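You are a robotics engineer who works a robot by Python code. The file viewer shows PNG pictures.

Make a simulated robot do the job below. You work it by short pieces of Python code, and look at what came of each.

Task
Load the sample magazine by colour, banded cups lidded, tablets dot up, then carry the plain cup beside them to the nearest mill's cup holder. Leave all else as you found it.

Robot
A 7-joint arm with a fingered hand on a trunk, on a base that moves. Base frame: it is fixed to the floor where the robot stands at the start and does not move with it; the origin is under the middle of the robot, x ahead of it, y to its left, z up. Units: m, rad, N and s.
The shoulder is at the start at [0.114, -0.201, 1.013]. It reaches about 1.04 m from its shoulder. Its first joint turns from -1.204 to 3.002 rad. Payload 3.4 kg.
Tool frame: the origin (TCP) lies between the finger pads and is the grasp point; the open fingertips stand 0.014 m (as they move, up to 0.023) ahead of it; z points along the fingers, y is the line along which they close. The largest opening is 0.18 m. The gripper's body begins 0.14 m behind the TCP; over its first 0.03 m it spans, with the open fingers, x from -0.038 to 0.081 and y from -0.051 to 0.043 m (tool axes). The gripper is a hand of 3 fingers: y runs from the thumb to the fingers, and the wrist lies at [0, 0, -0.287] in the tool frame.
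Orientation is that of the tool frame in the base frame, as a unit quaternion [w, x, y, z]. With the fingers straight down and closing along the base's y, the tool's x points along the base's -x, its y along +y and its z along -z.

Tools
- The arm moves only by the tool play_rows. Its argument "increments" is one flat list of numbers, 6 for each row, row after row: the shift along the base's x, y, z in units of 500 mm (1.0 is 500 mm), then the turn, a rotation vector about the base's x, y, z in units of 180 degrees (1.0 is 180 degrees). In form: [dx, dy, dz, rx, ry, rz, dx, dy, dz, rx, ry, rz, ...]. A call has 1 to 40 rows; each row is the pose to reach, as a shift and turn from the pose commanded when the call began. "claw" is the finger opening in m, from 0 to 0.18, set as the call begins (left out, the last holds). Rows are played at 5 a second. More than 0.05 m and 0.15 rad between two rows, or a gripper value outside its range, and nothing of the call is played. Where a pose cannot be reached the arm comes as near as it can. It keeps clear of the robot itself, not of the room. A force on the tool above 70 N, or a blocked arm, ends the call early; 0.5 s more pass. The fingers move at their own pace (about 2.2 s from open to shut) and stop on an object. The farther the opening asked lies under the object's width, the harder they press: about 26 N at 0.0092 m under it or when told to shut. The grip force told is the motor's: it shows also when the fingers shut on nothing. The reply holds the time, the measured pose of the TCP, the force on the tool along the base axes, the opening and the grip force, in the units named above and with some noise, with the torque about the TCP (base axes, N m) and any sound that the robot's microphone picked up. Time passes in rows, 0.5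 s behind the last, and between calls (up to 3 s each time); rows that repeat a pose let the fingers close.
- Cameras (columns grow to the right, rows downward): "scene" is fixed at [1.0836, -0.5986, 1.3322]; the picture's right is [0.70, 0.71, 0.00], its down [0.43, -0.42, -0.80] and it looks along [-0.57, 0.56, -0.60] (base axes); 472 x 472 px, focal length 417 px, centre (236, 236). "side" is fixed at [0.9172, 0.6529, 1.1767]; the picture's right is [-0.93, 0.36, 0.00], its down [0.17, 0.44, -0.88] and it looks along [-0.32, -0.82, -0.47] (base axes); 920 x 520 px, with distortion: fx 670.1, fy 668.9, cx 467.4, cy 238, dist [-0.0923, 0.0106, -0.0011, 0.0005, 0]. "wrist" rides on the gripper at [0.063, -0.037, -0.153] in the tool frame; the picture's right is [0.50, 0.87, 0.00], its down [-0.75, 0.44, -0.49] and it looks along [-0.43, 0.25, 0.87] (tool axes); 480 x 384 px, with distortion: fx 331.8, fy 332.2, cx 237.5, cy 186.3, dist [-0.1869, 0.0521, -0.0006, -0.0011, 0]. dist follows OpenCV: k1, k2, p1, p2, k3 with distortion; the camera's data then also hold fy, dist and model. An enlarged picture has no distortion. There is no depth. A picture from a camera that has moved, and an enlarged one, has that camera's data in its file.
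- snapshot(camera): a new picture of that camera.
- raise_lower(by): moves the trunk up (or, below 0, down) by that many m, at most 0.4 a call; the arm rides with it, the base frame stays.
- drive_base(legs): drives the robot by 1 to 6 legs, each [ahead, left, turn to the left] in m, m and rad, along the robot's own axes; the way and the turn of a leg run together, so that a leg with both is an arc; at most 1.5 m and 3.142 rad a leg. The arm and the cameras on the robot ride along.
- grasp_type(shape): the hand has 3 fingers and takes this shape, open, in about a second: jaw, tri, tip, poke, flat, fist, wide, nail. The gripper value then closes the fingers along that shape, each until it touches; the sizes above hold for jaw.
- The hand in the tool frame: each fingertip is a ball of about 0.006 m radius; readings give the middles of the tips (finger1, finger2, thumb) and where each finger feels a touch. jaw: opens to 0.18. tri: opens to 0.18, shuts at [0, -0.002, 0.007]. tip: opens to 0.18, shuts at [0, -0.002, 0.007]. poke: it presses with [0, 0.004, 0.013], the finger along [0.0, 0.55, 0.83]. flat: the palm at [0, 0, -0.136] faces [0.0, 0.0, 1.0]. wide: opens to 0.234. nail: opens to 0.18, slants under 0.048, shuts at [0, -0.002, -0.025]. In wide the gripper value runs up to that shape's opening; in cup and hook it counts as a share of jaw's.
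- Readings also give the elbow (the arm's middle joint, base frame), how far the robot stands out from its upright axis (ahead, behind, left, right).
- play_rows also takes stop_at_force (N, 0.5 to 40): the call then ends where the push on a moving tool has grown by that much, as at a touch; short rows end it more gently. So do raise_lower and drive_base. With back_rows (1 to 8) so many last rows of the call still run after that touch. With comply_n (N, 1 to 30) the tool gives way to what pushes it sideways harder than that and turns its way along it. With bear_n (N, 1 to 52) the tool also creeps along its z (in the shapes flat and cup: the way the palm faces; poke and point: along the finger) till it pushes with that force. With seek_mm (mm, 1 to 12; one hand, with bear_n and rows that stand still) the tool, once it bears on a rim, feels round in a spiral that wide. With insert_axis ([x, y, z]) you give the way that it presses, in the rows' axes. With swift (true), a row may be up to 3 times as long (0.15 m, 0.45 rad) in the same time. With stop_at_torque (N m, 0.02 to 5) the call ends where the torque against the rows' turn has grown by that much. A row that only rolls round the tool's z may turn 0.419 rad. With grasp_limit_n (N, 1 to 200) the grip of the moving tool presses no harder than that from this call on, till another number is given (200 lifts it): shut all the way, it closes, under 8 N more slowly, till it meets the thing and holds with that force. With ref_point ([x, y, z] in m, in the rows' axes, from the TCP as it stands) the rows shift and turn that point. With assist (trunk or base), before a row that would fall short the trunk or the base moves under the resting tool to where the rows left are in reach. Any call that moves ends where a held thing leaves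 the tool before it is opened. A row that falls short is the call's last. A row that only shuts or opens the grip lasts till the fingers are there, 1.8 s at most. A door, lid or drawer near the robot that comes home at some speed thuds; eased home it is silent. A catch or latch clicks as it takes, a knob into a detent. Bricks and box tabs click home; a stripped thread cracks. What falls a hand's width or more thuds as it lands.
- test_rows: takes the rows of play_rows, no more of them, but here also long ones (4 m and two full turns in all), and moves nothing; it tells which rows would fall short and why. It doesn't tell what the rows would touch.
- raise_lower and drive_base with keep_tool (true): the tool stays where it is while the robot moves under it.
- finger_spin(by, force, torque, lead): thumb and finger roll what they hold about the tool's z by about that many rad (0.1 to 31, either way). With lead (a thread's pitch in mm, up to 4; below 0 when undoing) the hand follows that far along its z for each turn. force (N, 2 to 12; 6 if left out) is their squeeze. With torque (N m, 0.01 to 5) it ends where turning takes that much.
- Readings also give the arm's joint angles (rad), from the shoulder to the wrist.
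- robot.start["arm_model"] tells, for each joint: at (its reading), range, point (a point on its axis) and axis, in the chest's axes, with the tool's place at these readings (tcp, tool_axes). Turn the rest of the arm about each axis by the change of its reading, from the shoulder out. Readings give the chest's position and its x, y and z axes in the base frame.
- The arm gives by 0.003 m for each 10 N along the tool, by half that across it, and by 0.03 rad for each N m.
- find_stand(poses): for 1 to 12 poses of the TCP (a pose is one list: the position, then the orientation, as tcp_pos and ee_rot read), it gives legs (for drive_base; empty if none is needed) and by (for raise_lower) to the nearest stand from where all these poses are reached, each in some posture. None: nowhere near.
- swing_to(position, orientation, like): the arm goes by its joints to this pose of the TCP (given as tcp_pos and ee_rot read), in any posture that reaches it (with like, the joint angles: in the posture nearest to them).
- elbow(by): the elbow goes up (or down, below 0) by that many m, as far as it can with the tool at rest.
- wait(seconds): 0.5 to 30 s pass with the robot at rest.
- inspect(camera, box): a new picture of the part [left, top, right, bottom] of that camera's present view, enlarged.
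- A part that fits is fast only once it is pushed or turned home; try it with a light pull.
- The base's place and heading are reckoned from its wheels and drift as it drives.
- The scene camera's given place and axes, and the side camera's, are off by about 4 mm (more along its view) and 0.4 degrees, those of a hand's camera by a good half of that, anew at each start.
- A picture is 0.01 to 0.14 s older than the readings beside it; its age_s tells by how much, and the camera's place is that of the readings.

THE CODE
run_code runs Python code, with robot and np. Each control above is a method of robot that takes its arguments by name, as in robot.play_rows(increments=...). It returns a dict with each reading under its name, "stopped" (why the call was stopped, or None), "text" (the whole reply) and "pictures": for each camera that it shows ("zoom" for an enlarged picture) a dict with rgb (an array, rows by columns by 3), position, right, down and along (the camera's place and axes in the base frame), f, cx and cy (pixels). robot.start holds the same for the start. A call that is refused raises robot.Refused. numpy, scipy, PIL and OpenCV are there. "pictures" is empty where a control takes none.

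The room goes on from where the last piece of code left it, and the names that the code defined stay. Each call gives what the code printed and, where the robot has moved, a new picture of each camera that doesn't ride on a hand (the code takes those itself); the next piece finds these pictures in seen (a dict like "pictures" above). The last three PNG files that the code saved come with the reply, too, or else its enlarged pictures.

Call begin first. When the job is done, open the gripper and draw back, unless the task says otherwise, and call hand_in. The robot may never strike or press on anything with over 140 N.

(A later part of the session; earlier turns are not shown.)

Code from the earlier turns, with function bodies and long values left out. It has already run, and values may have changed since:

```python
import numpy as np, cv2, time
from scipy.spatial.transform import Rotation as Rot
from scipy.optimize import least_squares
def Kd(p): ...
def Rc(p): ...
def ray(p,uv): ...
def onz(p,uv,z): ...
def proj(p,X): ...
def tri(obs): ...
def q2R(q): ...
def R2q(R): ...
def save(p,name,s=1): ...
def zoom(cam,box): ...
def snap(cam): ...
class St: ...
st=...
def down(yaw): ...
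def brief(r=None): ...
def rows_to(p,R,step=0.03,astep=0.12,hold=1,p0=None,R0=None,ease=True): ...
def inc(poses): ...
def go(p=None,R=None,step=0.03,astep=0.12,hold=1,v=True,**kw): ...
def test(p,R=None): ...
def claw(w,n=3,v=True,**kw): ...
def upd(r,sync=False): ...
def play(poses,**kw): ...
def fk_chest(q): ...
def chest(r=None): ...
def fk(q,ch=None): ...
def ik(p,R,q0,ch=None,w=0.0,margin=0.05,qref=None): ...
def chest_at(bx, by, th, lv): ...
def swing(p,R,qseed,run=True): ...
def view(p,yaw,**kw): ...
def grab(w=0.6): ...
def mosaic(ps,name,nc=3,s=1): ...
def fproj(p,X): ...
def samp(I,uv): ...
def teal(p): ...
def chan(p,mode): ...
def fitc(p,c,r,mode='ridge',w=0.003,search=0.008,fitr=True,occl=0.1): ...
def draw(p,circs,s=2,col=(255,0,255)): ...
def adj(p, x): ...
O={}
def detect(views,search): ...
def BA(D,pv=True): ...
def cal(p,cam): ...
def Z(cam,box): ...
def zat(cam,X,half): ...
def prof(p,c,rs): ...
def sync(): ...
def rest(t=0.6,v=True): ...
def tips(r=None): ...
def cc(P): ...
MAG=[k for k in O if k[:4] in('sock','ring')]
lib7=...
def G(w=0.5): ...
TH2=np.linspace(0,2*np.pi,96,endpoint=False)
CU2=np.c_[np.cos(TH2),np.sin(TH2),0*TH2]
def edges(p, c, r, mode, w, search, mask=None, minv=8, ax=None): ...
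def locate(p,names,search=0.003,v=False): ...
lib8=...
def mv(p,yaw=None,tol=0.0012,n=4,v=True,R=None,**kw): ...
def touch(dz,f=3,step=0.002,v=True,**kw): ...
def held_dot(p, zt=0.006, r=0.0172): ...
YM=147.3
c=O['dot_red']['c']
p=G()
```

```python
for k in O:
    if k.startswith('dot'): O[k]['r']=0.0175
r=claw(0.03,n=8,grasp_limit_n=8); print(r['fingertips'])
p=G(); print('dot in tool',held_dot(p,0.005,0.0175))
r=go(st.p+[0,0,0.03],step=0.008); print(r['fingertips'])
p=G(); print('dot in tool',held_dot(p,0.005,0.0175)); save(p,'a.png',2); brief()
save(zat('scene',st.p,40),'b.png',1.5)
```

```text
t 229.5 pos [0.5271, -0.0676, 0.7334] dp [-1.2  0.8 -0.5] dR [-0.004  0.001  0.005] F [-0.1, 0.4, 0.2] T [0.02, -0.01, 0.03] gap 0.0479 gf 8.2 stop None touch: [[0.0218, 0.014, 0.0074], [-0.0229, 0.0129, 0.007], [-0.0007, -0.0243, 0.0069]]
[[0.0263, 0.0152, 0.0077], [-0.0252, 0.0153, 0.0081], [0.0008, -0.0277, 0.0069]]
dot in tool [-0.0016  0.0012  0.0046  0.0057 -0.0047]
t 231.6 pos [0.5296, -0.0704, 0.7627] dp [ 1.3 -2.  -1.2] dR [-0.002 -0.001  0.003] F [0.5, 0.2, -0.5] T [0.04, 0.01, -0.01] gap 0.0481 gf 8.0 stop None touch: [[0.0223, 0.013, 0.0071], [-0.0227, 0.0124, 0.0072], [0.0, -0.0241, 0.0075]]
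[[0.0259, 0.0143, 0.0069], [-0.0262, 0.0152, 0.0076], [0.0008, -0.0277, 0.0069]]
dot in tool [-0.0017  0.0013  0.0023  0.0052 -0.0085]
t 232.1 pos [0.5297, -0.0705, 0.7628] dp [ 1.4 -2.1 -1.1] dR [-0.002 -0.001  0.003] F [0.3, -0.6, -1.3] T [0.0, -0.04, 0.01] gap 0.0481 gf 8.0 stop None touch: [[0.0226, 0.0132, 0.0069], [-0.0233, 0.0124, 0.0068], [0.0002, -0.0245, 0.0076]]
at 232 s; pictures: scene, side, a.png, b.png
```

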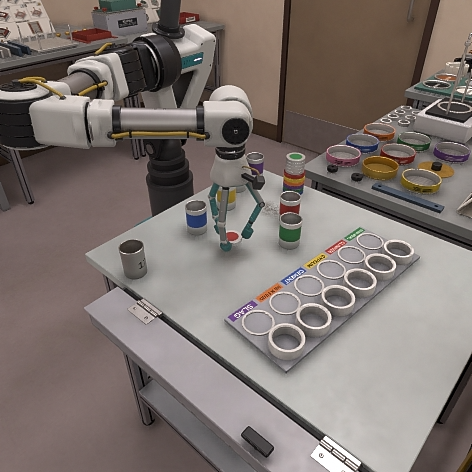

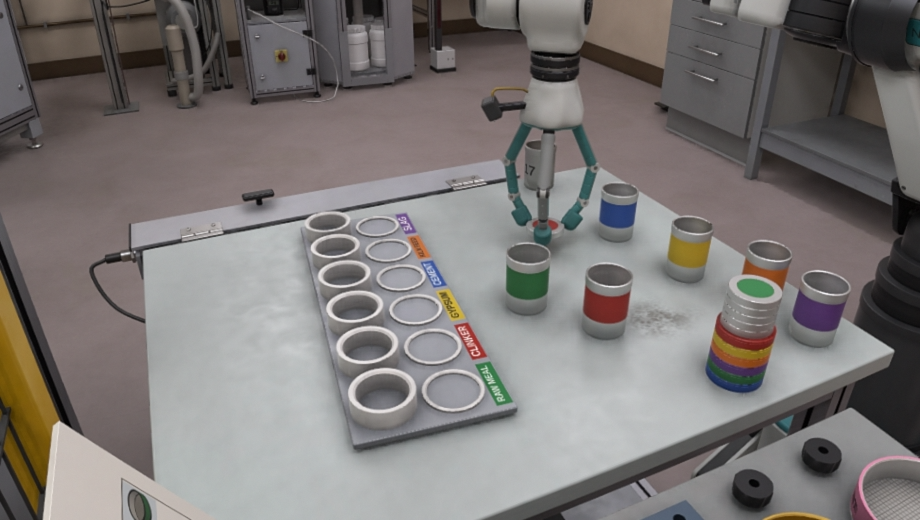

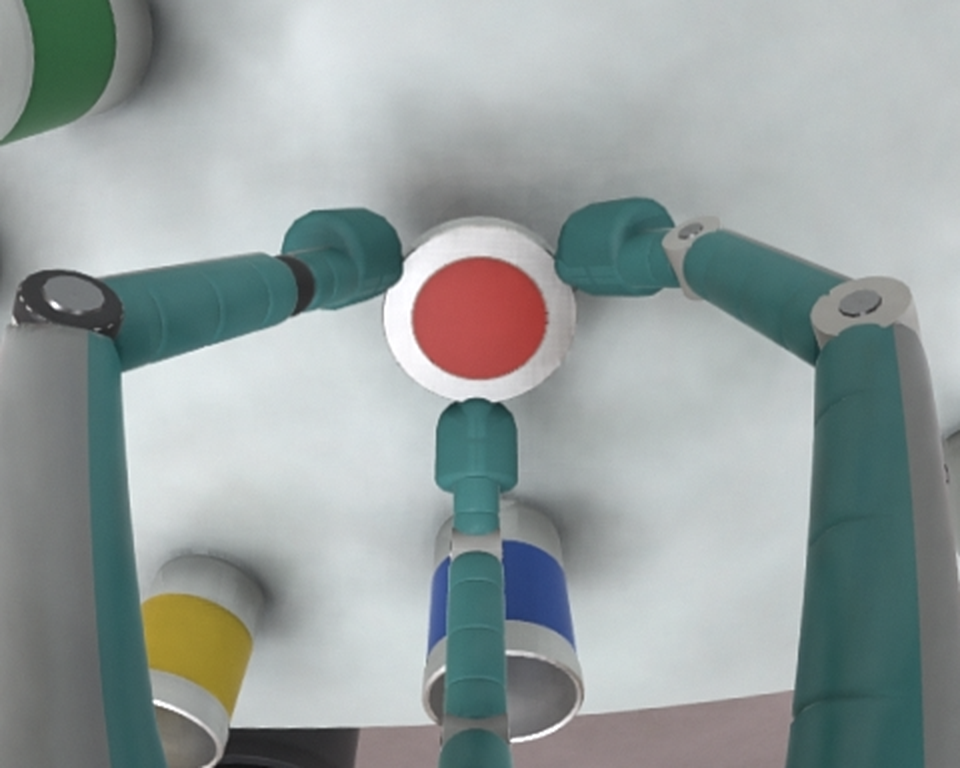

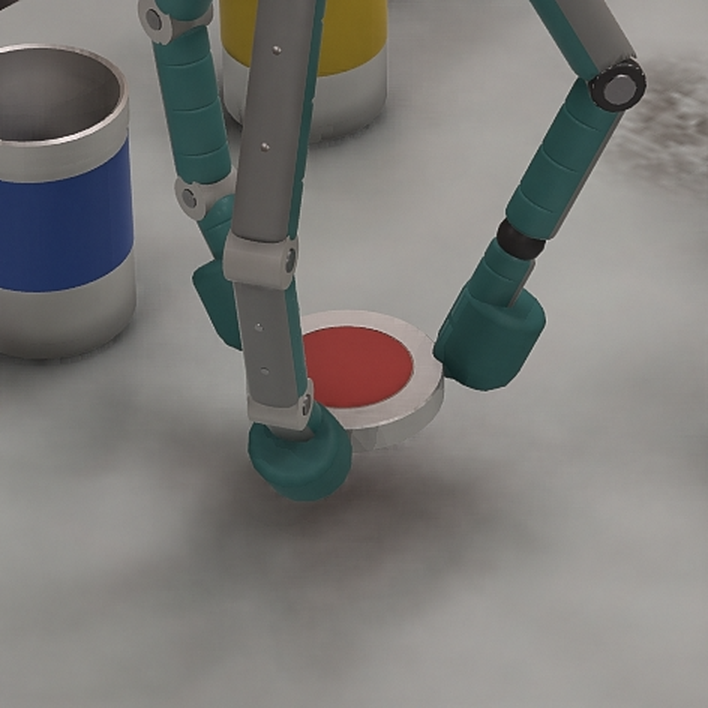

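```python
lib9 = r'''
def wloc(names=None,v=False):
    p=G(); t=locate(p,names or MAG,v=v)
    if t is not None: p['position']=p['position']+t-p['tp']; p['tp']=t
    return p
def fit3(ps,c,r,mode='dot',w=0.0008,search=0.005,minv=25,tilt=0.03,v=False):
    x=np.r_[c,0,0,r]
    for it in range(2):
        ax=Rot.from_rotvec([-x[4],x[3],0])
        E=[(p,edges(p,x[:3],x[5],mode,w,search if it==0 else 0.0015,minv=minv,ax=ax)) for p in ps]
        E=[(p,ray(p,e)) for p,e in E if len(e)>15]
        if not E: return None
        def f(x):
            n=np.array([x[3],x[4],1.0]); n/=np.linalg.norm(n); out=[]
            for p,Rr in E:
                P=p['position']; X=P+Rr*(((x[:3]-P)@n)/(Rr@n))[:,None]
                out.append((np.linalg.norm(X-x[:3],axis=1)-x[5])/0.0002)
            return np.r_[np.concatenate(out),x[3:5]/tilt*3,(x[5]-r)/0.00005,(x[:3]-c)/0.004]
        s=least_squares(f,x,loss='cauchy',x_scale=[1e-3]*3+[1e-2]*2+[1e-4]); x=s.x
    if v: print('fit3',[len(e) for p,e in E],np.median(abs(s.fun)).round(2))
    return x
'''
open('lib9.py','w').write(lib9); exec(lib9)
c=O['ring_red']['c']
mv([0.53,-0.07,0.84],n=1,v=False); mv([0.72,-0.02,0.84],n=1,v=False); mv([c[0],c[1],0.80],n=1,v=False); mv([c[0],c[1],0.756])
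p=wloc(v=True); print('true tcp',p['tp'])
c0=p['tp']-[0,0,0.005]
zs=zat('side',c0,45); zc=zat('scene',c0,40)
for ps in ([p],[p,zs],[p,zc],[zs,zc],[p,zs,zc]):
    x=fit3(ps,c0,0.0175,v=True); print(x,'tool',p['tR'].inv().apply(x[:3]-p['tp']))
save(p,'w.png',2); save(zs,'a.png'); save(zc,'b.png',1.5)
```

```text
t 238.9 pos [0.744, 0.0956, 0.7559] dp [-0.3 -0.5 -0.1] dR [-0.002 -0.001  0.005] F [0.5, 0.1, -0.9] T [0.02, -0.01, -0.02] gap 0.0485 gf 7.4 stop None touch: [[0.0221, 0.0131, 0.0072], [-0.0231, 0.0126, 0.0067], [-0.0004, -0.0252, 0.0069]]
[('sock_green', 55), ('sock_red', 52), ('sock_yellow', 56), ('ring_green', 62), ('ring_red', 49), ('ring_yellow', 62)] 0.79
true tcp [0.7444 0.0947 0.756 ]
fit3 [96] 0.1
[ 0.7419  0.0954  0.7516 -0.0086  0.0044  0.0175] tool [-0.0024  0.0007  0.0044]
fit3 [96, 55] 0.1
[ 0.7423  0.0953  0.7523 -0.0083  0.0031  0.0174] tool [-0.0021  0.0006  0.0037]
fit3 [96, 66] 0.41
[ 0.7422  0.0954  0.752  -0.0102  0.007   0.0175] tool [-0.0022  0.0006  0.004 ]
fit3 [54, 66] 0.28
[ 0.7424  0.0952  0.7521 -0.007   0.0051  0.0175] tool [-0.0019  0.0006  0.0039]
fit3 [96, 54, 66] 0.31
[ 0.7423  0.0953  0.7522 -0.0056  0.002   0.0174] tool [-0.0021  0.0006  0.0038]
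at 239 s; pictures: scene, side, w.png, a.png, b.png
```

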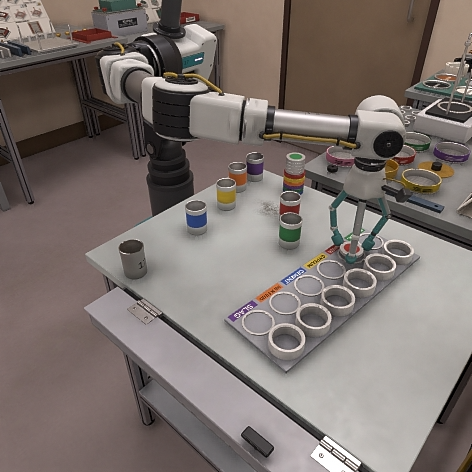

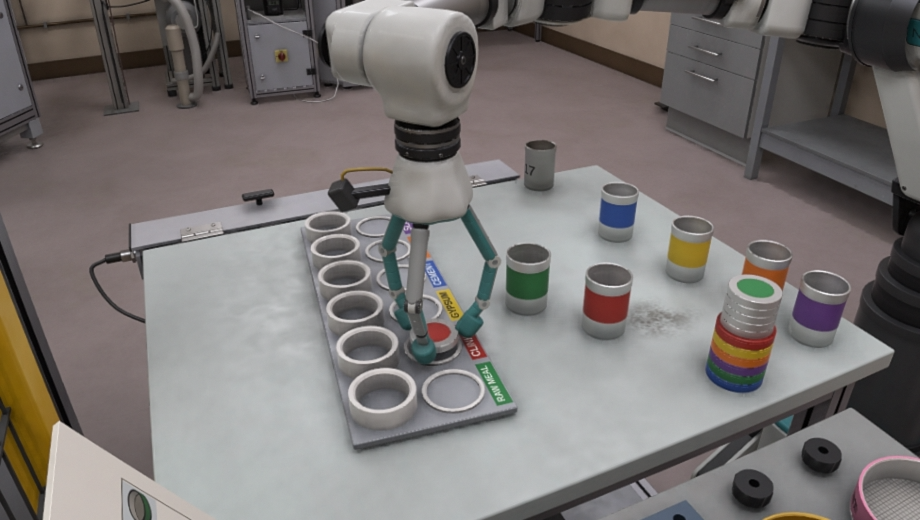

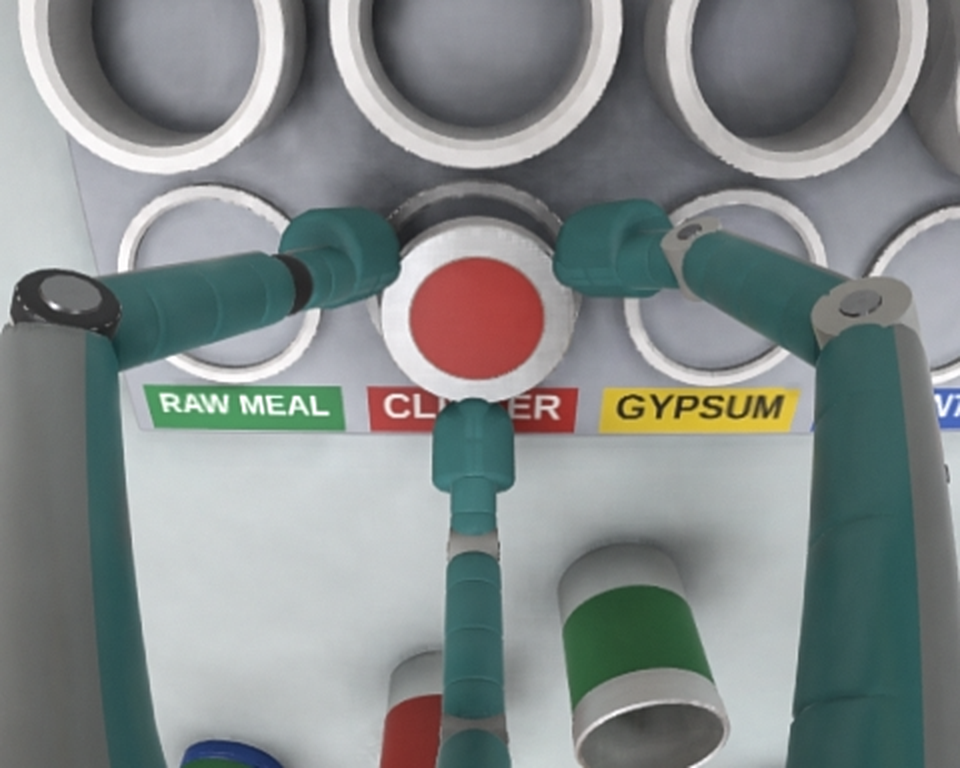

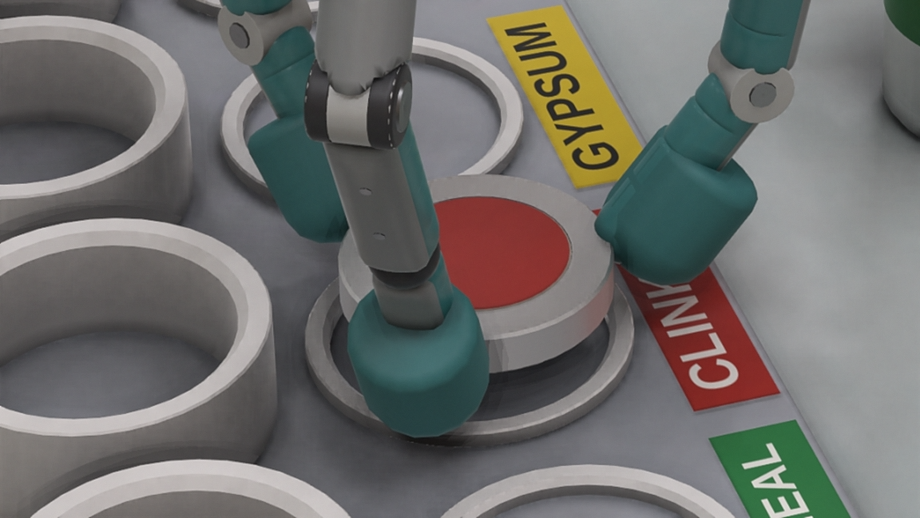

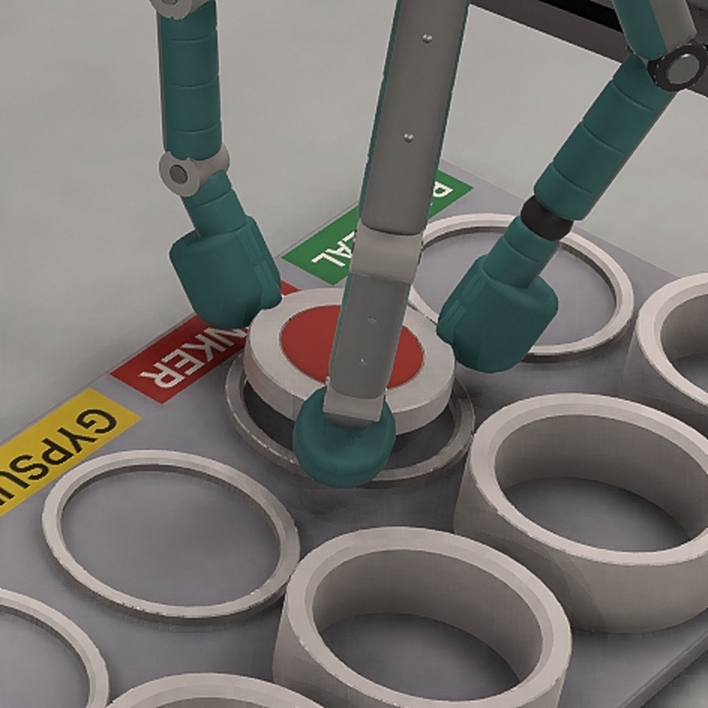

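```python
lib10 = r'''
def see_tab(zt=0.005,v=False):
    p=wloc(); c0=p['tp']+p['tR'].apply([0,0,zt])
    zs=zat('side',c0,45); zc=zat('scene',c0,40)
    x=fit3([p,zs,zc],c0,0.0175,v=v); st.pics=(p,zs,zc)
    return x,p
def centre_tab(c,ztop,tol=0.0006,n=8,ztol=0.001):
    for i in range(n):
        x,p=see_tab(); e=np.r_[c[:2],ztop]-x[:3]
        print(' tab err',np.round(-e*1000,1),'tilt',x[3:5].round(3),'F',st.r['force'],'zt',round((p['tp'][2]-x[2])*1000,1))
        if np.linalg.norm(e[:2])<tol and abs(e[2])<ztol: return True
        k=0.85 if i==0 else 0.5
        r=go(st.p+np.r_[k*e[:2],e[2]*(1 if abs(e[2])>0.002 else k)],v=False,step=0.004,stop_at_force=6)
        if r['stopped']: brief(r)
    return False
def pics3():
    p,zs,zc=st.pics
    mosaic([p['rgb'],cv2.resize(zs['rgb'],(680,384),interpolation=cv2.INTER_AREA)[:,100:580],cv2.resize(zc['rgb'],(384,384),interpolation=cv2.INTER_AREA)],'a.png',3)
'''
open('lib10.py','w').write(lib10); exec(lib10)
ok=centre_tab(O['ring_red']['c'],0.7455); print(ok); brief(); pics3()
```

```text
tab err [-2.  -0.8  6.8] tilt [-0.006  0.002] F [0.3, 0.5, -1.4] zt 3.9
 tab err [0.9 0.6 0.3] tilt [-0.004 -0.   ] F [-0.7, 0.1, -1.1] zt 4.4
 tab err [ 1.1 -0.1 -0.2] tilt [-0.004 -0.001] F [0.6, -0.3, -1.6] zt 2.9
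 tab err [ 0.2 -0.2  0.1] tilt [-0.002 -0.001] F [-0.3, -0.1, -1.2] zt 3.3
True
t 243.7 pos [0.7463, 0.0965, 0.7492] dp [ 1.3 -0.1  0. ] dR [-0.002 -0.001  0.003] F [-0.3, -0.1, -1.2] T [-0.02, 0.04, 0.03] gap 0.0488 gf 7.8 stop None touch: [[0.0211, 0.0131, 0.0068], [-0.0228, 0.0134, 0.0067], [-0.0005, -0.0245, 0.0067]]
at 244 s; pictures: scene, side, a.png
```

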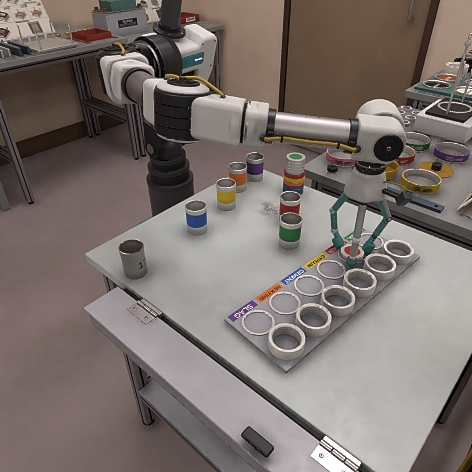

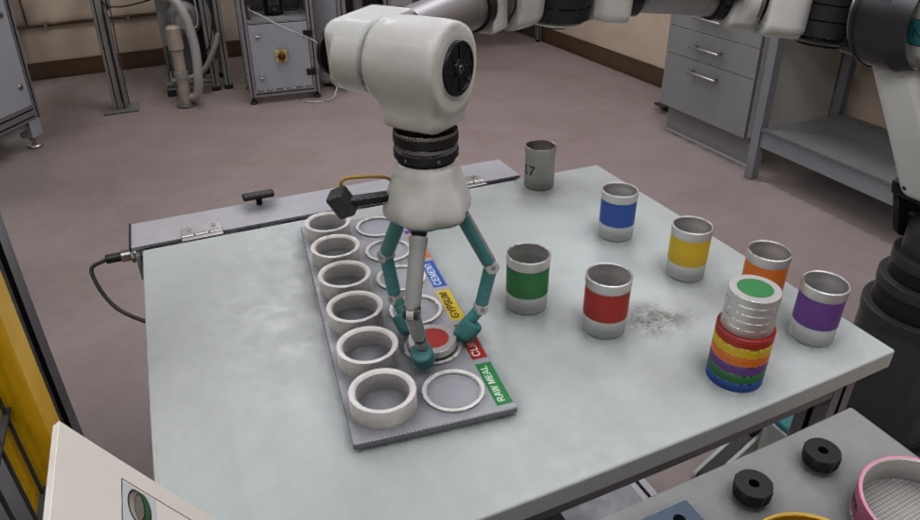

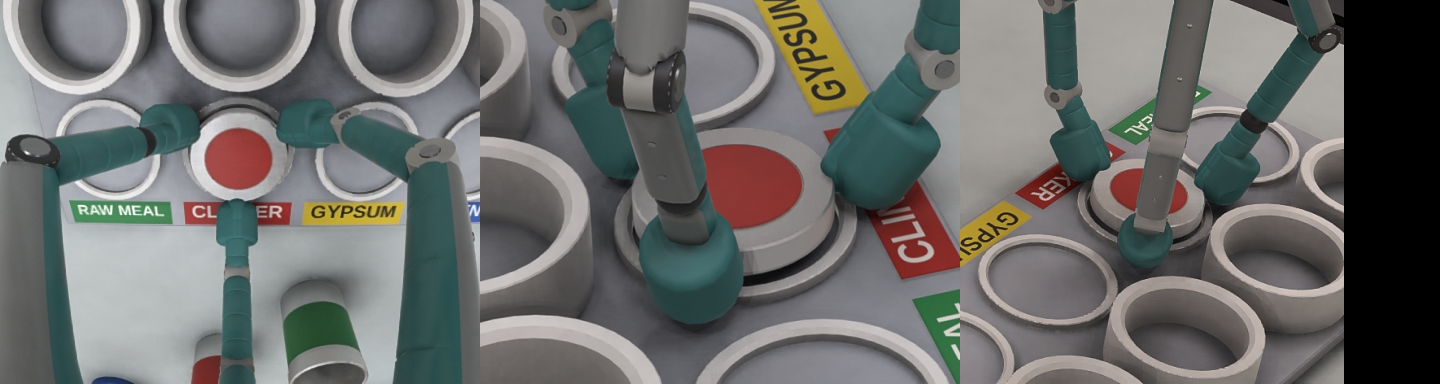

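```python
c=O['ring_red']['c']
r=touch(-0.006,f=2.5,step=0.001)
x,p=see_tab(); e=x[:3]-c; print(e*1000,x[3:5])
if np.linalg.norm(e[:2])<0.0013:
    claw(0.058,n=4)
    x,p=see_tab(0.008); print('after',(x[:3]-c)*1000,x[3:5])
pics3()
```

```text
t 245.3 pos [0.7463, 0.0964, 0.7489] dp [ 1.3 -0.2  0. ] dR [-0.004 -0.001  0.005] F [0.6, 0.6, -0.3] T [0.02, -0.02, 0.02] gap 0.0488 gf 8.1 stop stopped in row 6: the force on the tool changed by as much as was asked; the commanded pose now lies on the row's line, as far along as the tool got touch: [[0.0214, 0.0141, 0.0069], [-0.0233, 0.0132, 0.0062], [-0.0002, -0.0255, 0.007]]
[-0.6384 -0.6734  9.3994] [0.0004 0.002 ]
t 247.4 pos [0.7463, 0.0971, 0.7484] dp [ 1.3  0.5 -0.5] dR [-0.002 -0.001  0.003] F [0.0, -0.5, 0.2] T [0.01, 0.01, 0.01] gap 0.058 gf 0.1 stop None
after [-0.214  -0.5837  5.6818] [-0.0002 -0.0011]
at 248 s; pictures: scene, side, a.png
```

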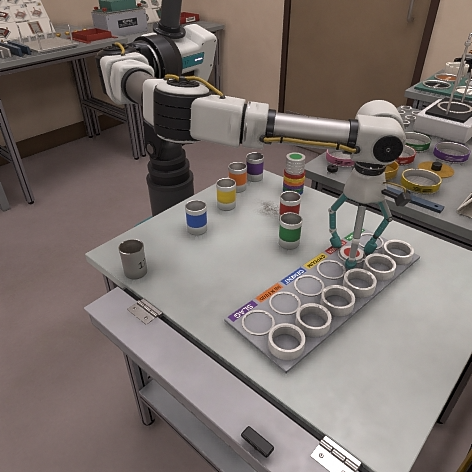

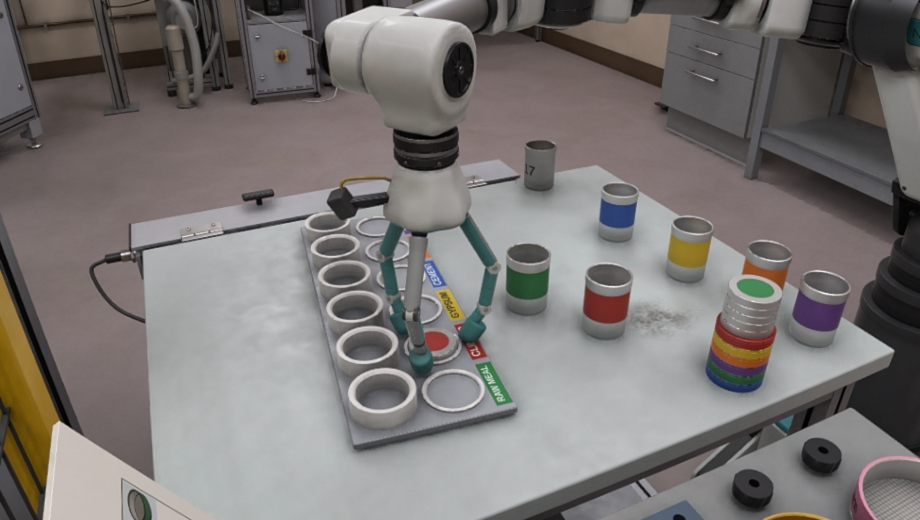

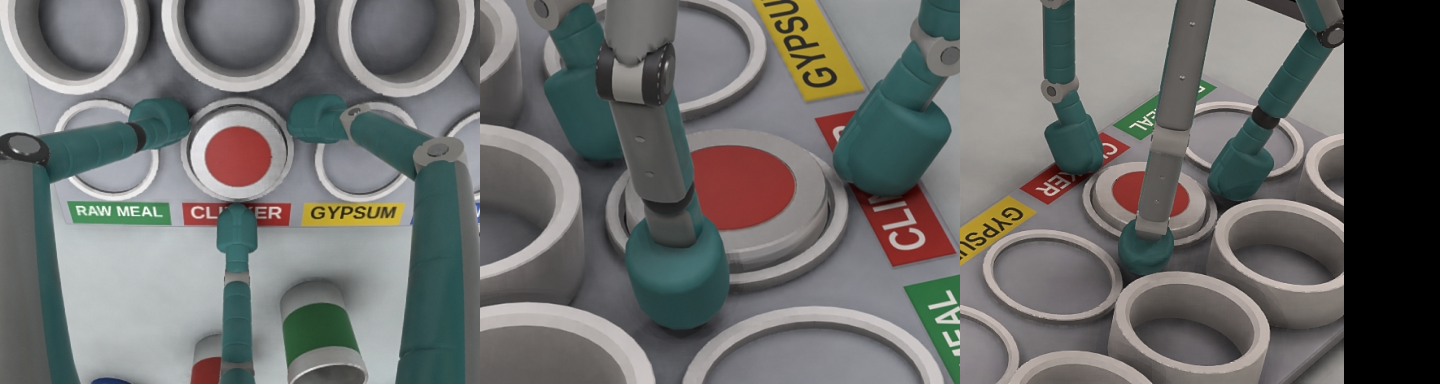

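```python
lib11 = r'''
OFF=np.array([-0.0012,0.0007,0.0])
def see_dot(c,v=False):
    # the hand's true place from a dot whose place is known from the room cameras and the wrist camera
    p=G(); O['_t']=dict(c=np.array(c),r=0.0175,m='dot',w=0.0008)
    return p,locate(p,['_t'],search=0.005,v=v)
def tips_z(zs,zc):
    pass
def pick_tab(c,yaw,zt=0.0052,close=True):
    R=down(yaw); tgt=np.array(c)-R.apply(OFF+[0,0,zt])
    mv(np.r_[tgt[:2],max(tgt[2]+0.03,0.85)],yaw,n=1,v=False)
    mv(tgt+[0,0,0.018],yaw,n=2,v=False,step=0.015)
    for i in range(8):
        if i==0:
            p,t=see_dot(c); e=(tgt+[0,0,0.018])-t; e[2]=(tgt[2]+0.018)-0.5*(t[2]+p['tp'][2]); st.p=st.p-0.6*e
            r=go(tgt,step=0.005,v=False,stop_at_force=3)
        p,t=see_dot(c); t[2]=0.5*(t[2]+p['tp'][2]); e=tgt-t
        print(' pick err',np.round(-e*1000,1),'read',np.round((p['tp']-tgt)*1000,1),st.r['force'])
        if np.linalg.norm(e[:2])<0.0013 and abs(e[2])<0.0008: break
        st.p=st.p-0.5*e; go(tgt,v=False,step=0.004,stop_at_force=3)
    st.pics=(p,zat('side',c,45),zat('scene',c,40))
    return i<7
'''
open('lib11.py','w').write(lib11); exec(lib11)
go(st.p+[0,0,0.02],step=0.008,v=False); mv([0.74,0.11,0.84],n=1,v=False,claw=0.064); mv([0.62,0.2,0.87],n=1,v=False)
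print(pick_tab(O['dot_green']['c'],YM)); pics3(); save(st.pics[1],'b.png')
```

```text
pick err [-1.3  2.3  0.3] read [-1.7  1.3 -0.6] [0.5, 0.4, -0.7]
 pick err [-0.9  2.2  0.4] read [-1.3  1.2 -0.5] [-0.8, 0.4, 0.6]
 pick err [0.3 0.4 0.9] read [-0.4  0.3 -0. ] [0.1, -0.1, -0.4]
 pick err [-0.2 -0.9 -1.2] read [-1.  -0.8 -1.9] [-0.4, -0.1, 0.7]
 pick err [ 1.2 -1.5  0.2] read [ 1.1 -1.3 -0.8] [-0.2, -0.4, 0.4]
 pick err [ 2.2  0.3 -0.3] read [ 0.7 -0.7 -0.8] [0.4, -0.1, -0.1]
 pick err [-1.1  0.9  0.8] read [-1.7  0.2 -0. ] [0.4, 0.6, 0.6]
 pick err [-1.   0.9  0.7] read [-1.7  0.2 -0.1] [0.2, 0.4, -0.5]
False
at 268 s; pictures: scene, side, a.png, b.png
```

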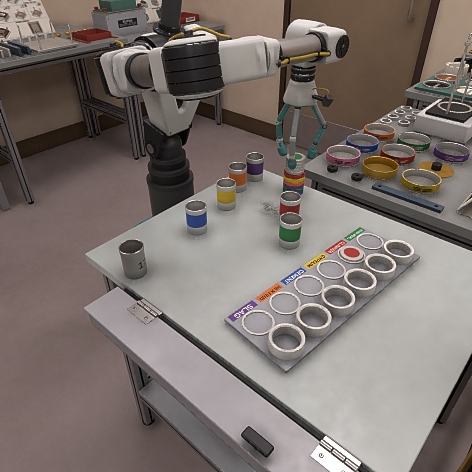

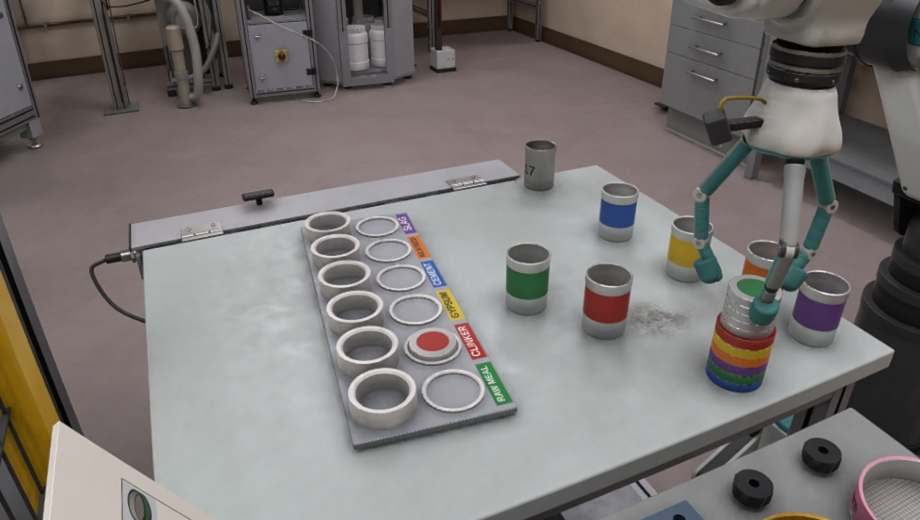

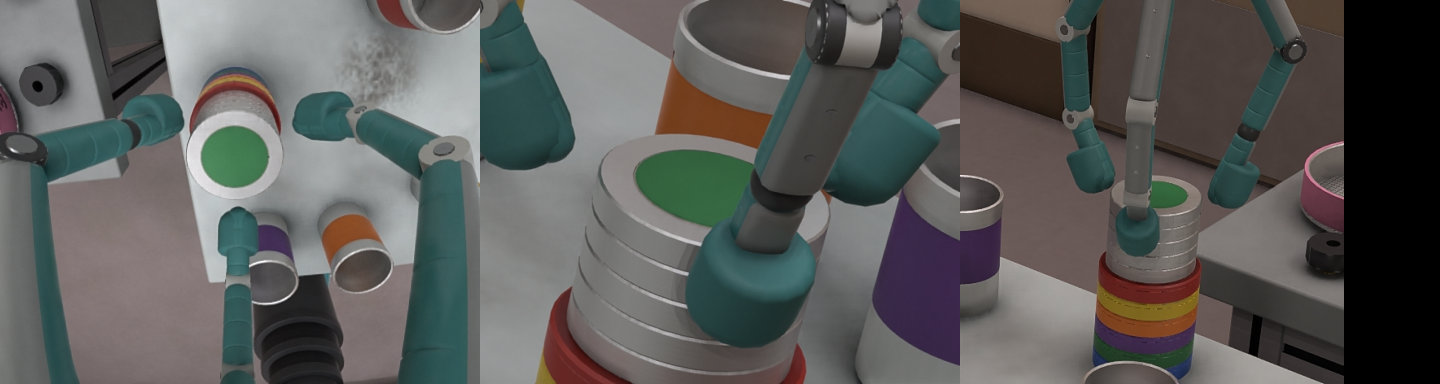

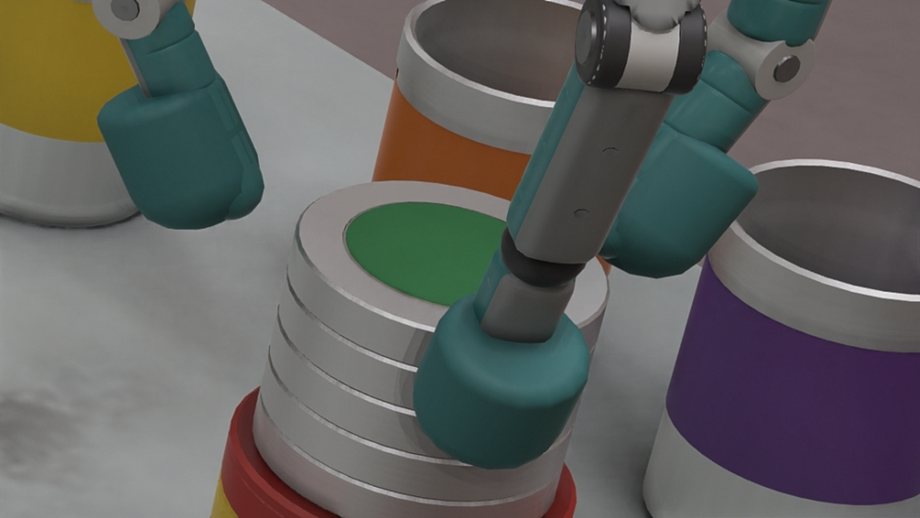

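```python
lib11b = r'''
def align_pick(c,yaw,zt=0.0047,see=None,xt=0.0017,ztol=0.001,n=10,off=None):
    see=see or see_dot
    R=down(yaw); tgt=np.array(c)-R.apply((OFF if off is None else off)+[0,0,zt])
    for i in range(n):
        p,t=see(c); t[2]=0.5*(t[2]+p['tp'][2]); e=tgt-t
        print(' pick err',np.round(-e*1000,1),'read',np.round((p['tp']-tgt)*1000,1),st.r['force'])
        if np.linalg.norm(e[:2])<xt and abs(e[2])<ztol: return True
        r=go(st.p+0.5*e,v=False,step=0.004,stop_at_force=3)
        if r['stopped']: brief(r)
    return False
def pick_tab(c,yaw,zt=0.0047):
    R=down(yaw); tgt=np.array(c)-R.apply(OFF+[0,0,zt])
    mv(np.r_[tgt[:2],max(tgt[2]+0.03,0.85)],yaw,n=1,v=False)
    mv(tgt+[0,0,0.018],yaw,n=2,v=False,step=0.015)
    p,t=see_dot(c); t[2]=0.5*(t[2]+p['tp'][2]); e=(tgt+[0,0,0.018])-t
    if np.linalg.norm(e)>0.005: print('far off',e); return False
    st.p=st.p-0.5*e
    r=go(tgt,step=0.005,v=False,stop_at_force=3)
    if r['stopped']: brief(r); return False
    return align_pick(c,yaw,zt)
'''
open('lib11b.py','w').write(lib11b); exec(lib11b)
c=O['dot_green']['c']
if align_pick(c,YM):
    r=claw(0.03,n=7,grasp_limit_n=8)
    r=go(st.p+[0,0,0.025],step=0.005)
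    x,p=None,G(); print(held_dot(p,0.005,0.0175))
    st.pics=(p,zat('side',c,55),zat('scene',c,45)); pics3(); save(st.pics[1],'b.png')
```

```text
pick err [ 1.3 -3.5 -0.1] read [-0.4 -2.3 -1.1] [-0.1, 0.1, -0.1]
 pick err [-0.4  0.4 -0.1] read [-0.8  0.8 -0.7] [1.0, -0.2, -0.2]
t 271.5 pos [0.4607, 0.243, 0.8331] dp [-0.2 -1.  -1.5] dR [-0.002  0.001  0.003] F [0.2, -0.8, 0.7] T [0.01, -0.02, 0.04] gap 0.0459 gf 7.9 stop None touch: [[0.0224, 0.0145, 0.0063], [-0.0216, 0.014, 0.0071], [0.0003, -0.0243, 0.0073]]
t 273.4 pos [0.4595, 0.2421, 0.8571] dp [-1.4 -1.9 -2.5] dR [-0.001 -0.002 -0.003] F [0.1, 1.3, -0.3] T [-0.01, 0.0, -0.02] gap 0.0459 gf 8.1 stop None touch: [[0.0229, 0.0141, 0.0072], [-0.0225, 0.0142, 0.0073], [0.0, -0.0242, 0.0069]]
[ 0.0002  0.0029  0.0044  0.0044 -0.0156]
at 274 s; pictures: scene, side, a.png, b.png
```

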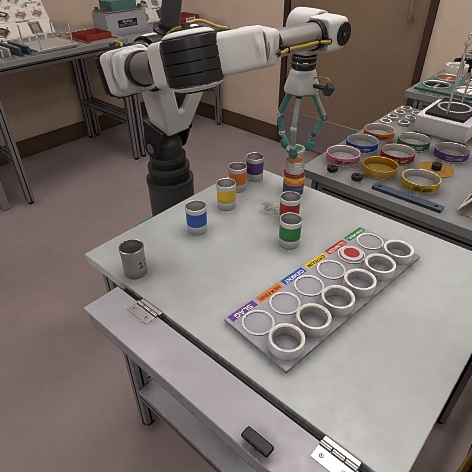

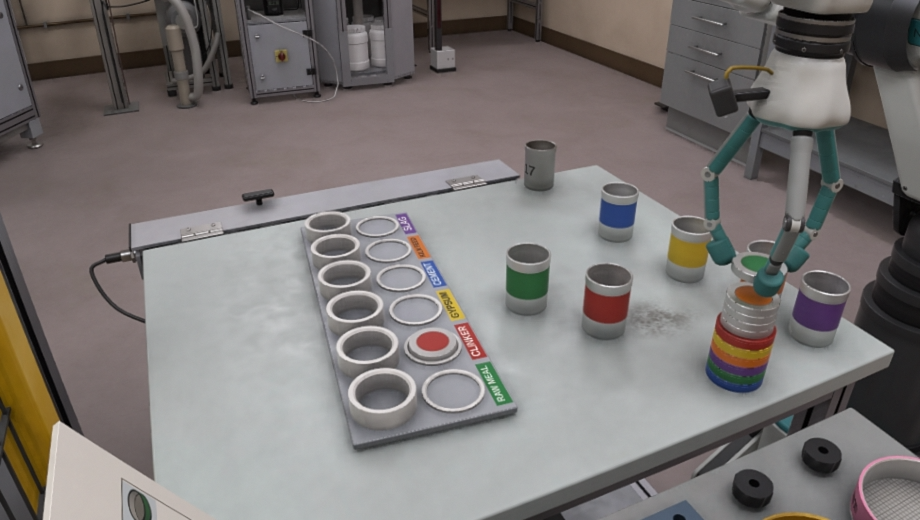

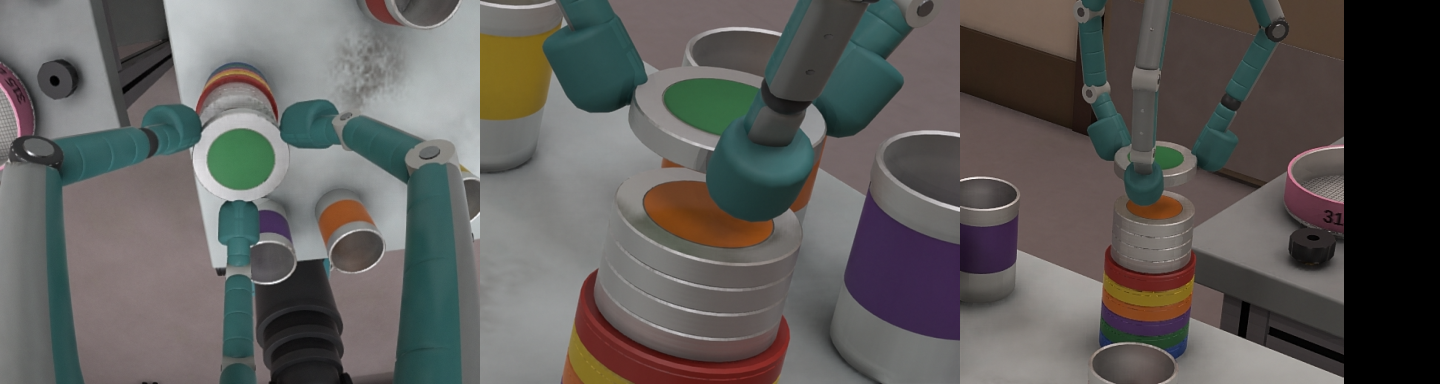

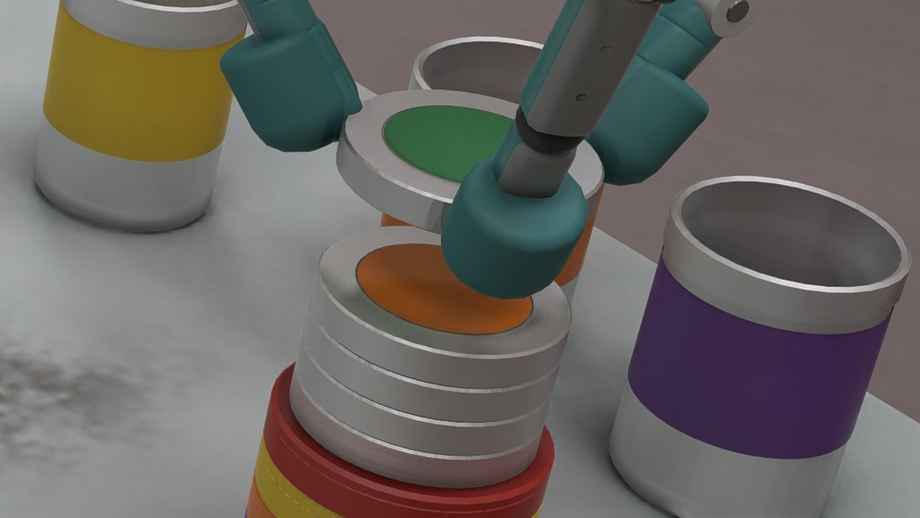

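```python
lib12 = r'''
def place_tab(name):
    global MAG
    c=O['ring_'+name]['c']; MAG=[k for k in MAG if k!='ring_'+name]
    mv([st.p[0],st.p[1],0.865],n=1,v=False)
    mv([0.70,0.5*(st.p[1]+c[1]),0.85],YM,n=1,v=False)
    mv([c[0],c[1],0.80],YM,n=1,v=False); 
    if not mv([c[0],c[1],0.758],YM,n=2,v=False,step=0.015): return False
    if len([t for t in st.r.get('touch',[]) if t is not None and not isinstance(t,str)])<3: print('touch?',st.r.get('touch'))
    x,p=see_tab(); zt=p['tp'][2]-x[2]
    centre_tab(c,0.7502-zt,tol=0.0012,n=5,ztol=0.002)
    for k in range(5):
        r=touch(-0.007,f=2.5,step=0.001,v=False)
        x,p=see_tab(); e=x[:3]-c; print(' at touch',np.round(e*1000,1),x[3:5].round(3),bool(r['stopped']),st.r['force'])
        if np.linalg.norm(e[:2])<0.0012 and e[2]<0.0112: break
        go(st.p+[-0.6*e[0],-0.6*e[1],0.002],v=False)
    else: pics3(); return False
    claw(0.058,n=4,v=False)
    x,p=see_tab(0.008); e=x[:3]-c; print(' after',np.round(e*1000,1),x[3:5].round(3)); pics3()
    go(st.p+[0,0,0.02],step=0.008,v=False); mv([c[0],c[1],0.84],n=1,v=False,claw=0.064)
    return np.linalg.norm(e[:2])<0.0017 and e[2]<0.0066
def find_top(c):
    zs=zat('side',c,45); zc=zat('scene',c,40)
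    x=fit3([zs,zc],np.array(c),0.0175,v=True); st.top=zs
    col=samp(zs['rgb'][...,0].astype(float),proj(zs,x[:3])[None])[0] if x is not None else None
    if x is not None:
        u=proj(zs,x[:3]).astype(int); print('top',x,'rgb',zs['rgb'][u[1]-8:u[1]+8,u[0]-8:u[0]+8].mean((0,1)).round())
    return x
'''
open('lib12.py','w').write(lib12); exec(lib12)
MAG=[k for k in MAG if k!='ring_red']
print(st.r.get('touch'))
print(place_tab('green'))
top=find_top(O['dot_green']['c']-[0,0,0.0086]); save(st.top,'b.png')
```

```text
[[0.0242, 0.0149, 0.0072], [-0.0224, 0.0136, 0.0077], [-0.0002, -0.0235, 0.0069]]
 tab err [-1.4 -3.2  7.4] tilt [ 0.001 -0.002] F [-0.6, 0.8, -1.3] zt 2.8
 tab err [-0.7 -0.7 -0.9] tilt [ 0.005 -0.004] F [0.1, 0.8, -1.1] zt 2.5
 at touch [-0.9 -0.2 10.7] [-0.002  0.003] True [-0.4, -0.1, 0.6]
 after [-0.8 -0.7  5.9] [-0.005  0.002]
True
fit3 [96, 96] 0.55
top [ 0.4603  0.242   0.8207 -0.0009  0.0016  0.0175] rgb [198. 109.  49.]
at 291 s; pictures: scene, side, a.png, b.png
```

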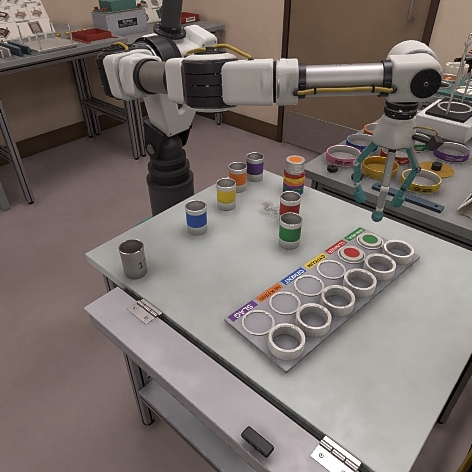

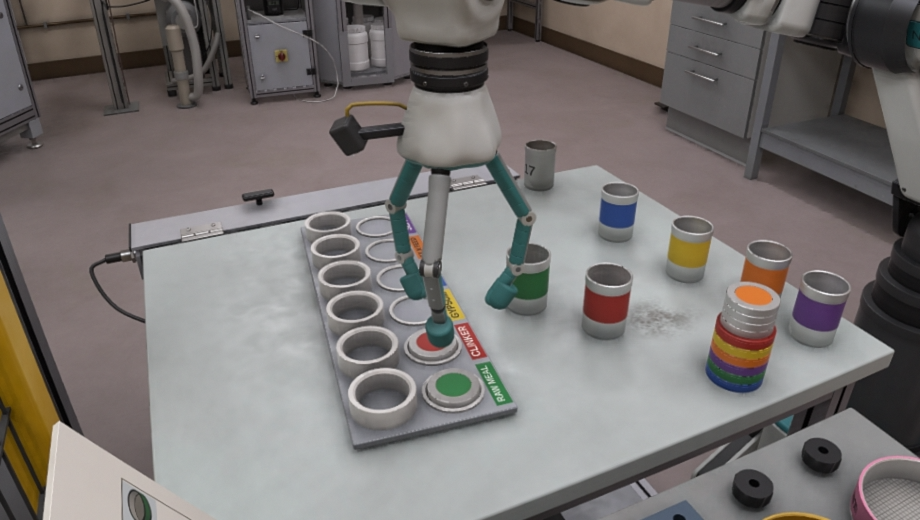

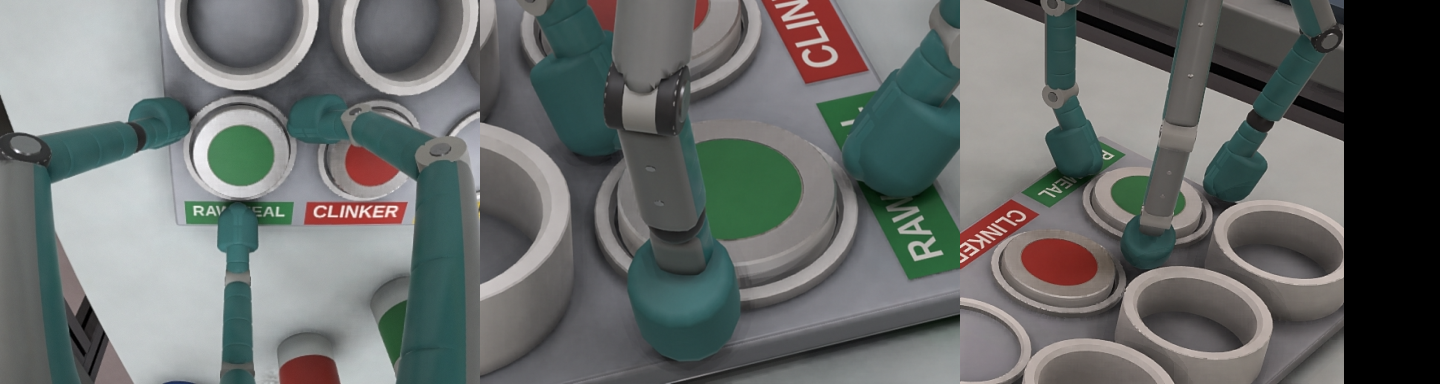

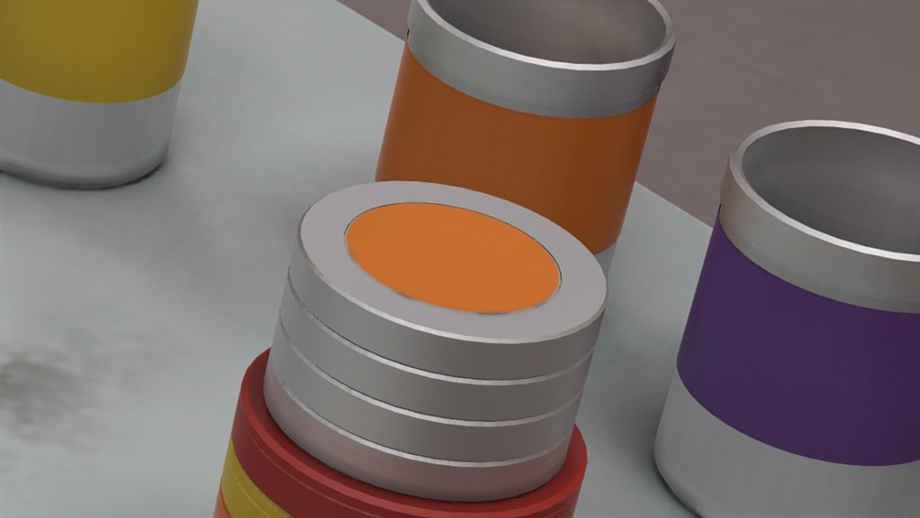

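```python
def held(): return sum(1 for t in (st.r.get('touch') or []) if isinstance(t,(list,tuple)))
def do_tab(name,top):
    mv([0.70,0.5*(st.p[1]+0.2),0.86],YM,n=1,v=False)
    if not pick_tab(top[:3],YM,0.0057): print('not aligned'); return None
    r=claw(0.03,n=7,grasp_limit_n=8,v=False)
    r=go(st.p+[0,0,0.025],step=0.005)
    p=G(); h=held_dot(p,0.005,0.0175); print('held',h,held())
    save(zat('side',top[:3],55),'c.png')
    if h is None or abs(h[2]-0.005)>0.004 or held()<3 or st.r['force'][2]<-3: return None
    ok=place_tab(name); print('placed',ok)
    return ok
ok=do_tab('orange',top)
if ok: top=find_top(top[:3]-[0,0,0.0086]); save(zat('side',[0.46,0.242,0.80],45),'b.png')
```

```text
pick err [-0.8  0.3  0.6] read [-0.8  0.2  0.4] [0.2, -0.2, -0.6]
t 302.5 pos [0.4609, 0.2438, 0.8507] dp [-0.8  1.9 -0.7] dR [-0.    -0.     0.003] F [0.0, 1.8, -0.8] T [-0.01, -0.02, -0.02] gap 0.0483 gf 7.8 stop None touch: [[0.022, 0.0127, 0.0063], [-0.0234, 0.0129, 0.0083], [0.0003, -0.025, 0.0072]]
held [ 0.0001  0.0015  0.0062  0.0218 -0.0184] 3
t 306.4 pos [0.6158, 0.1234, 0.8565] dp [0. 0. 0.] dR [0. 0. 0.] F [-0.1, -0.4, 0.0] T [0.0, -0.01, -0.03] gap 0.028 gf 7.6 stop stopped in row 10: the held thing left the tool; the commanded pose is now the measured one stopped in row 10: the held thing left the tool; the commanded pose is now the measured one
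touch? None
Traceback (most recent call last):
  File "code39", line 13, in <module>
    ok=do_tab('orange',top)
  File "code39", line 11, in do_tab
    ok=place_tab(name); print('placed',ok)
TypeError: 'NoneType' object is not subscriptable
at 313 s; pictures: scene, side, c.png
```

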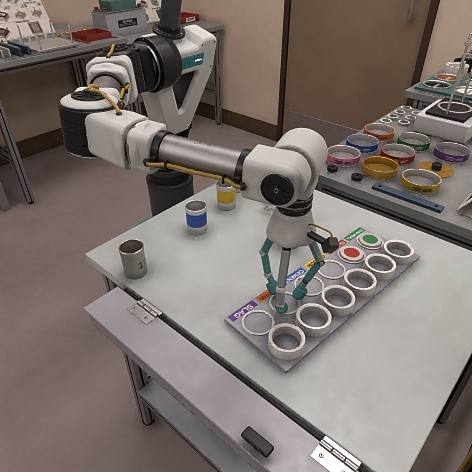

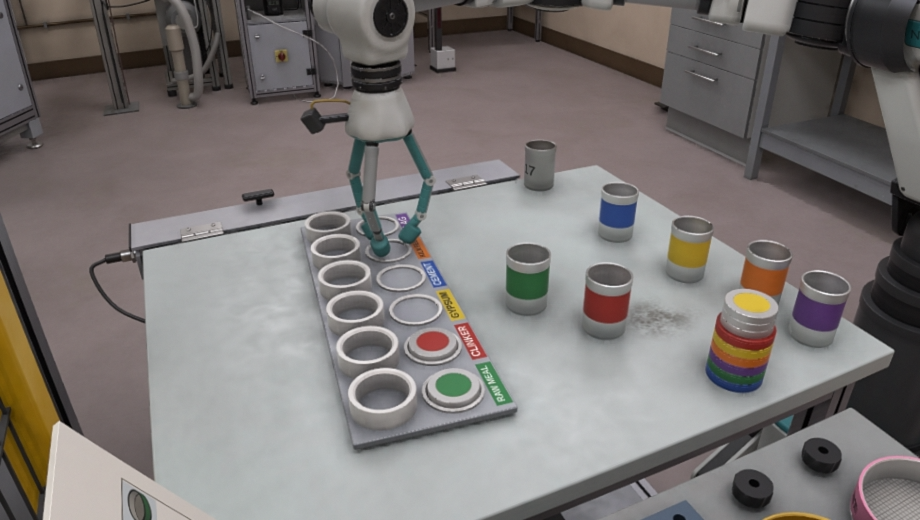

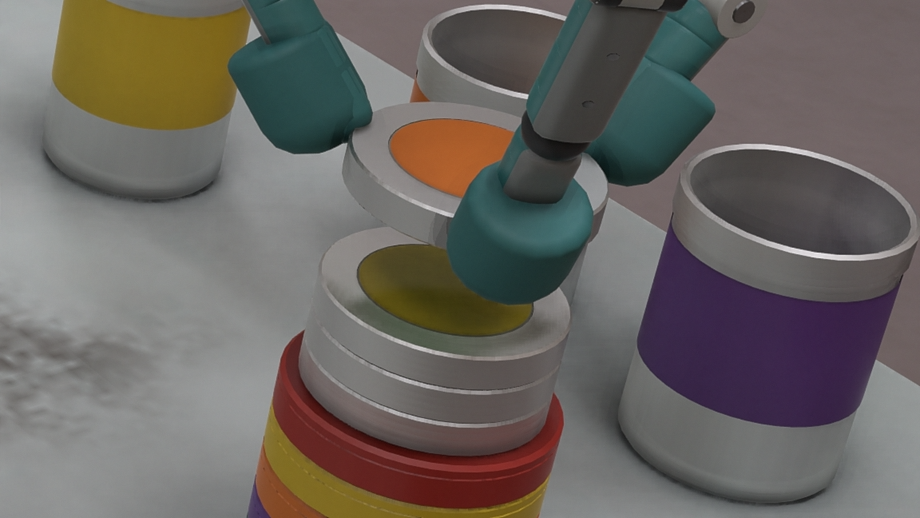

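```python
go(st.p+[0,0,0.06],v=False); mv([0.74,-0.2,0.90],YM,n=1,v=False,claw=0.18)
p=G(); save(p,'w.png',2)
save(zat('scene',[0.58,0.1,0.75],110),'a.png',2)
```

```text
at 316 s; pictures: scene, side, w.png, a.png
```

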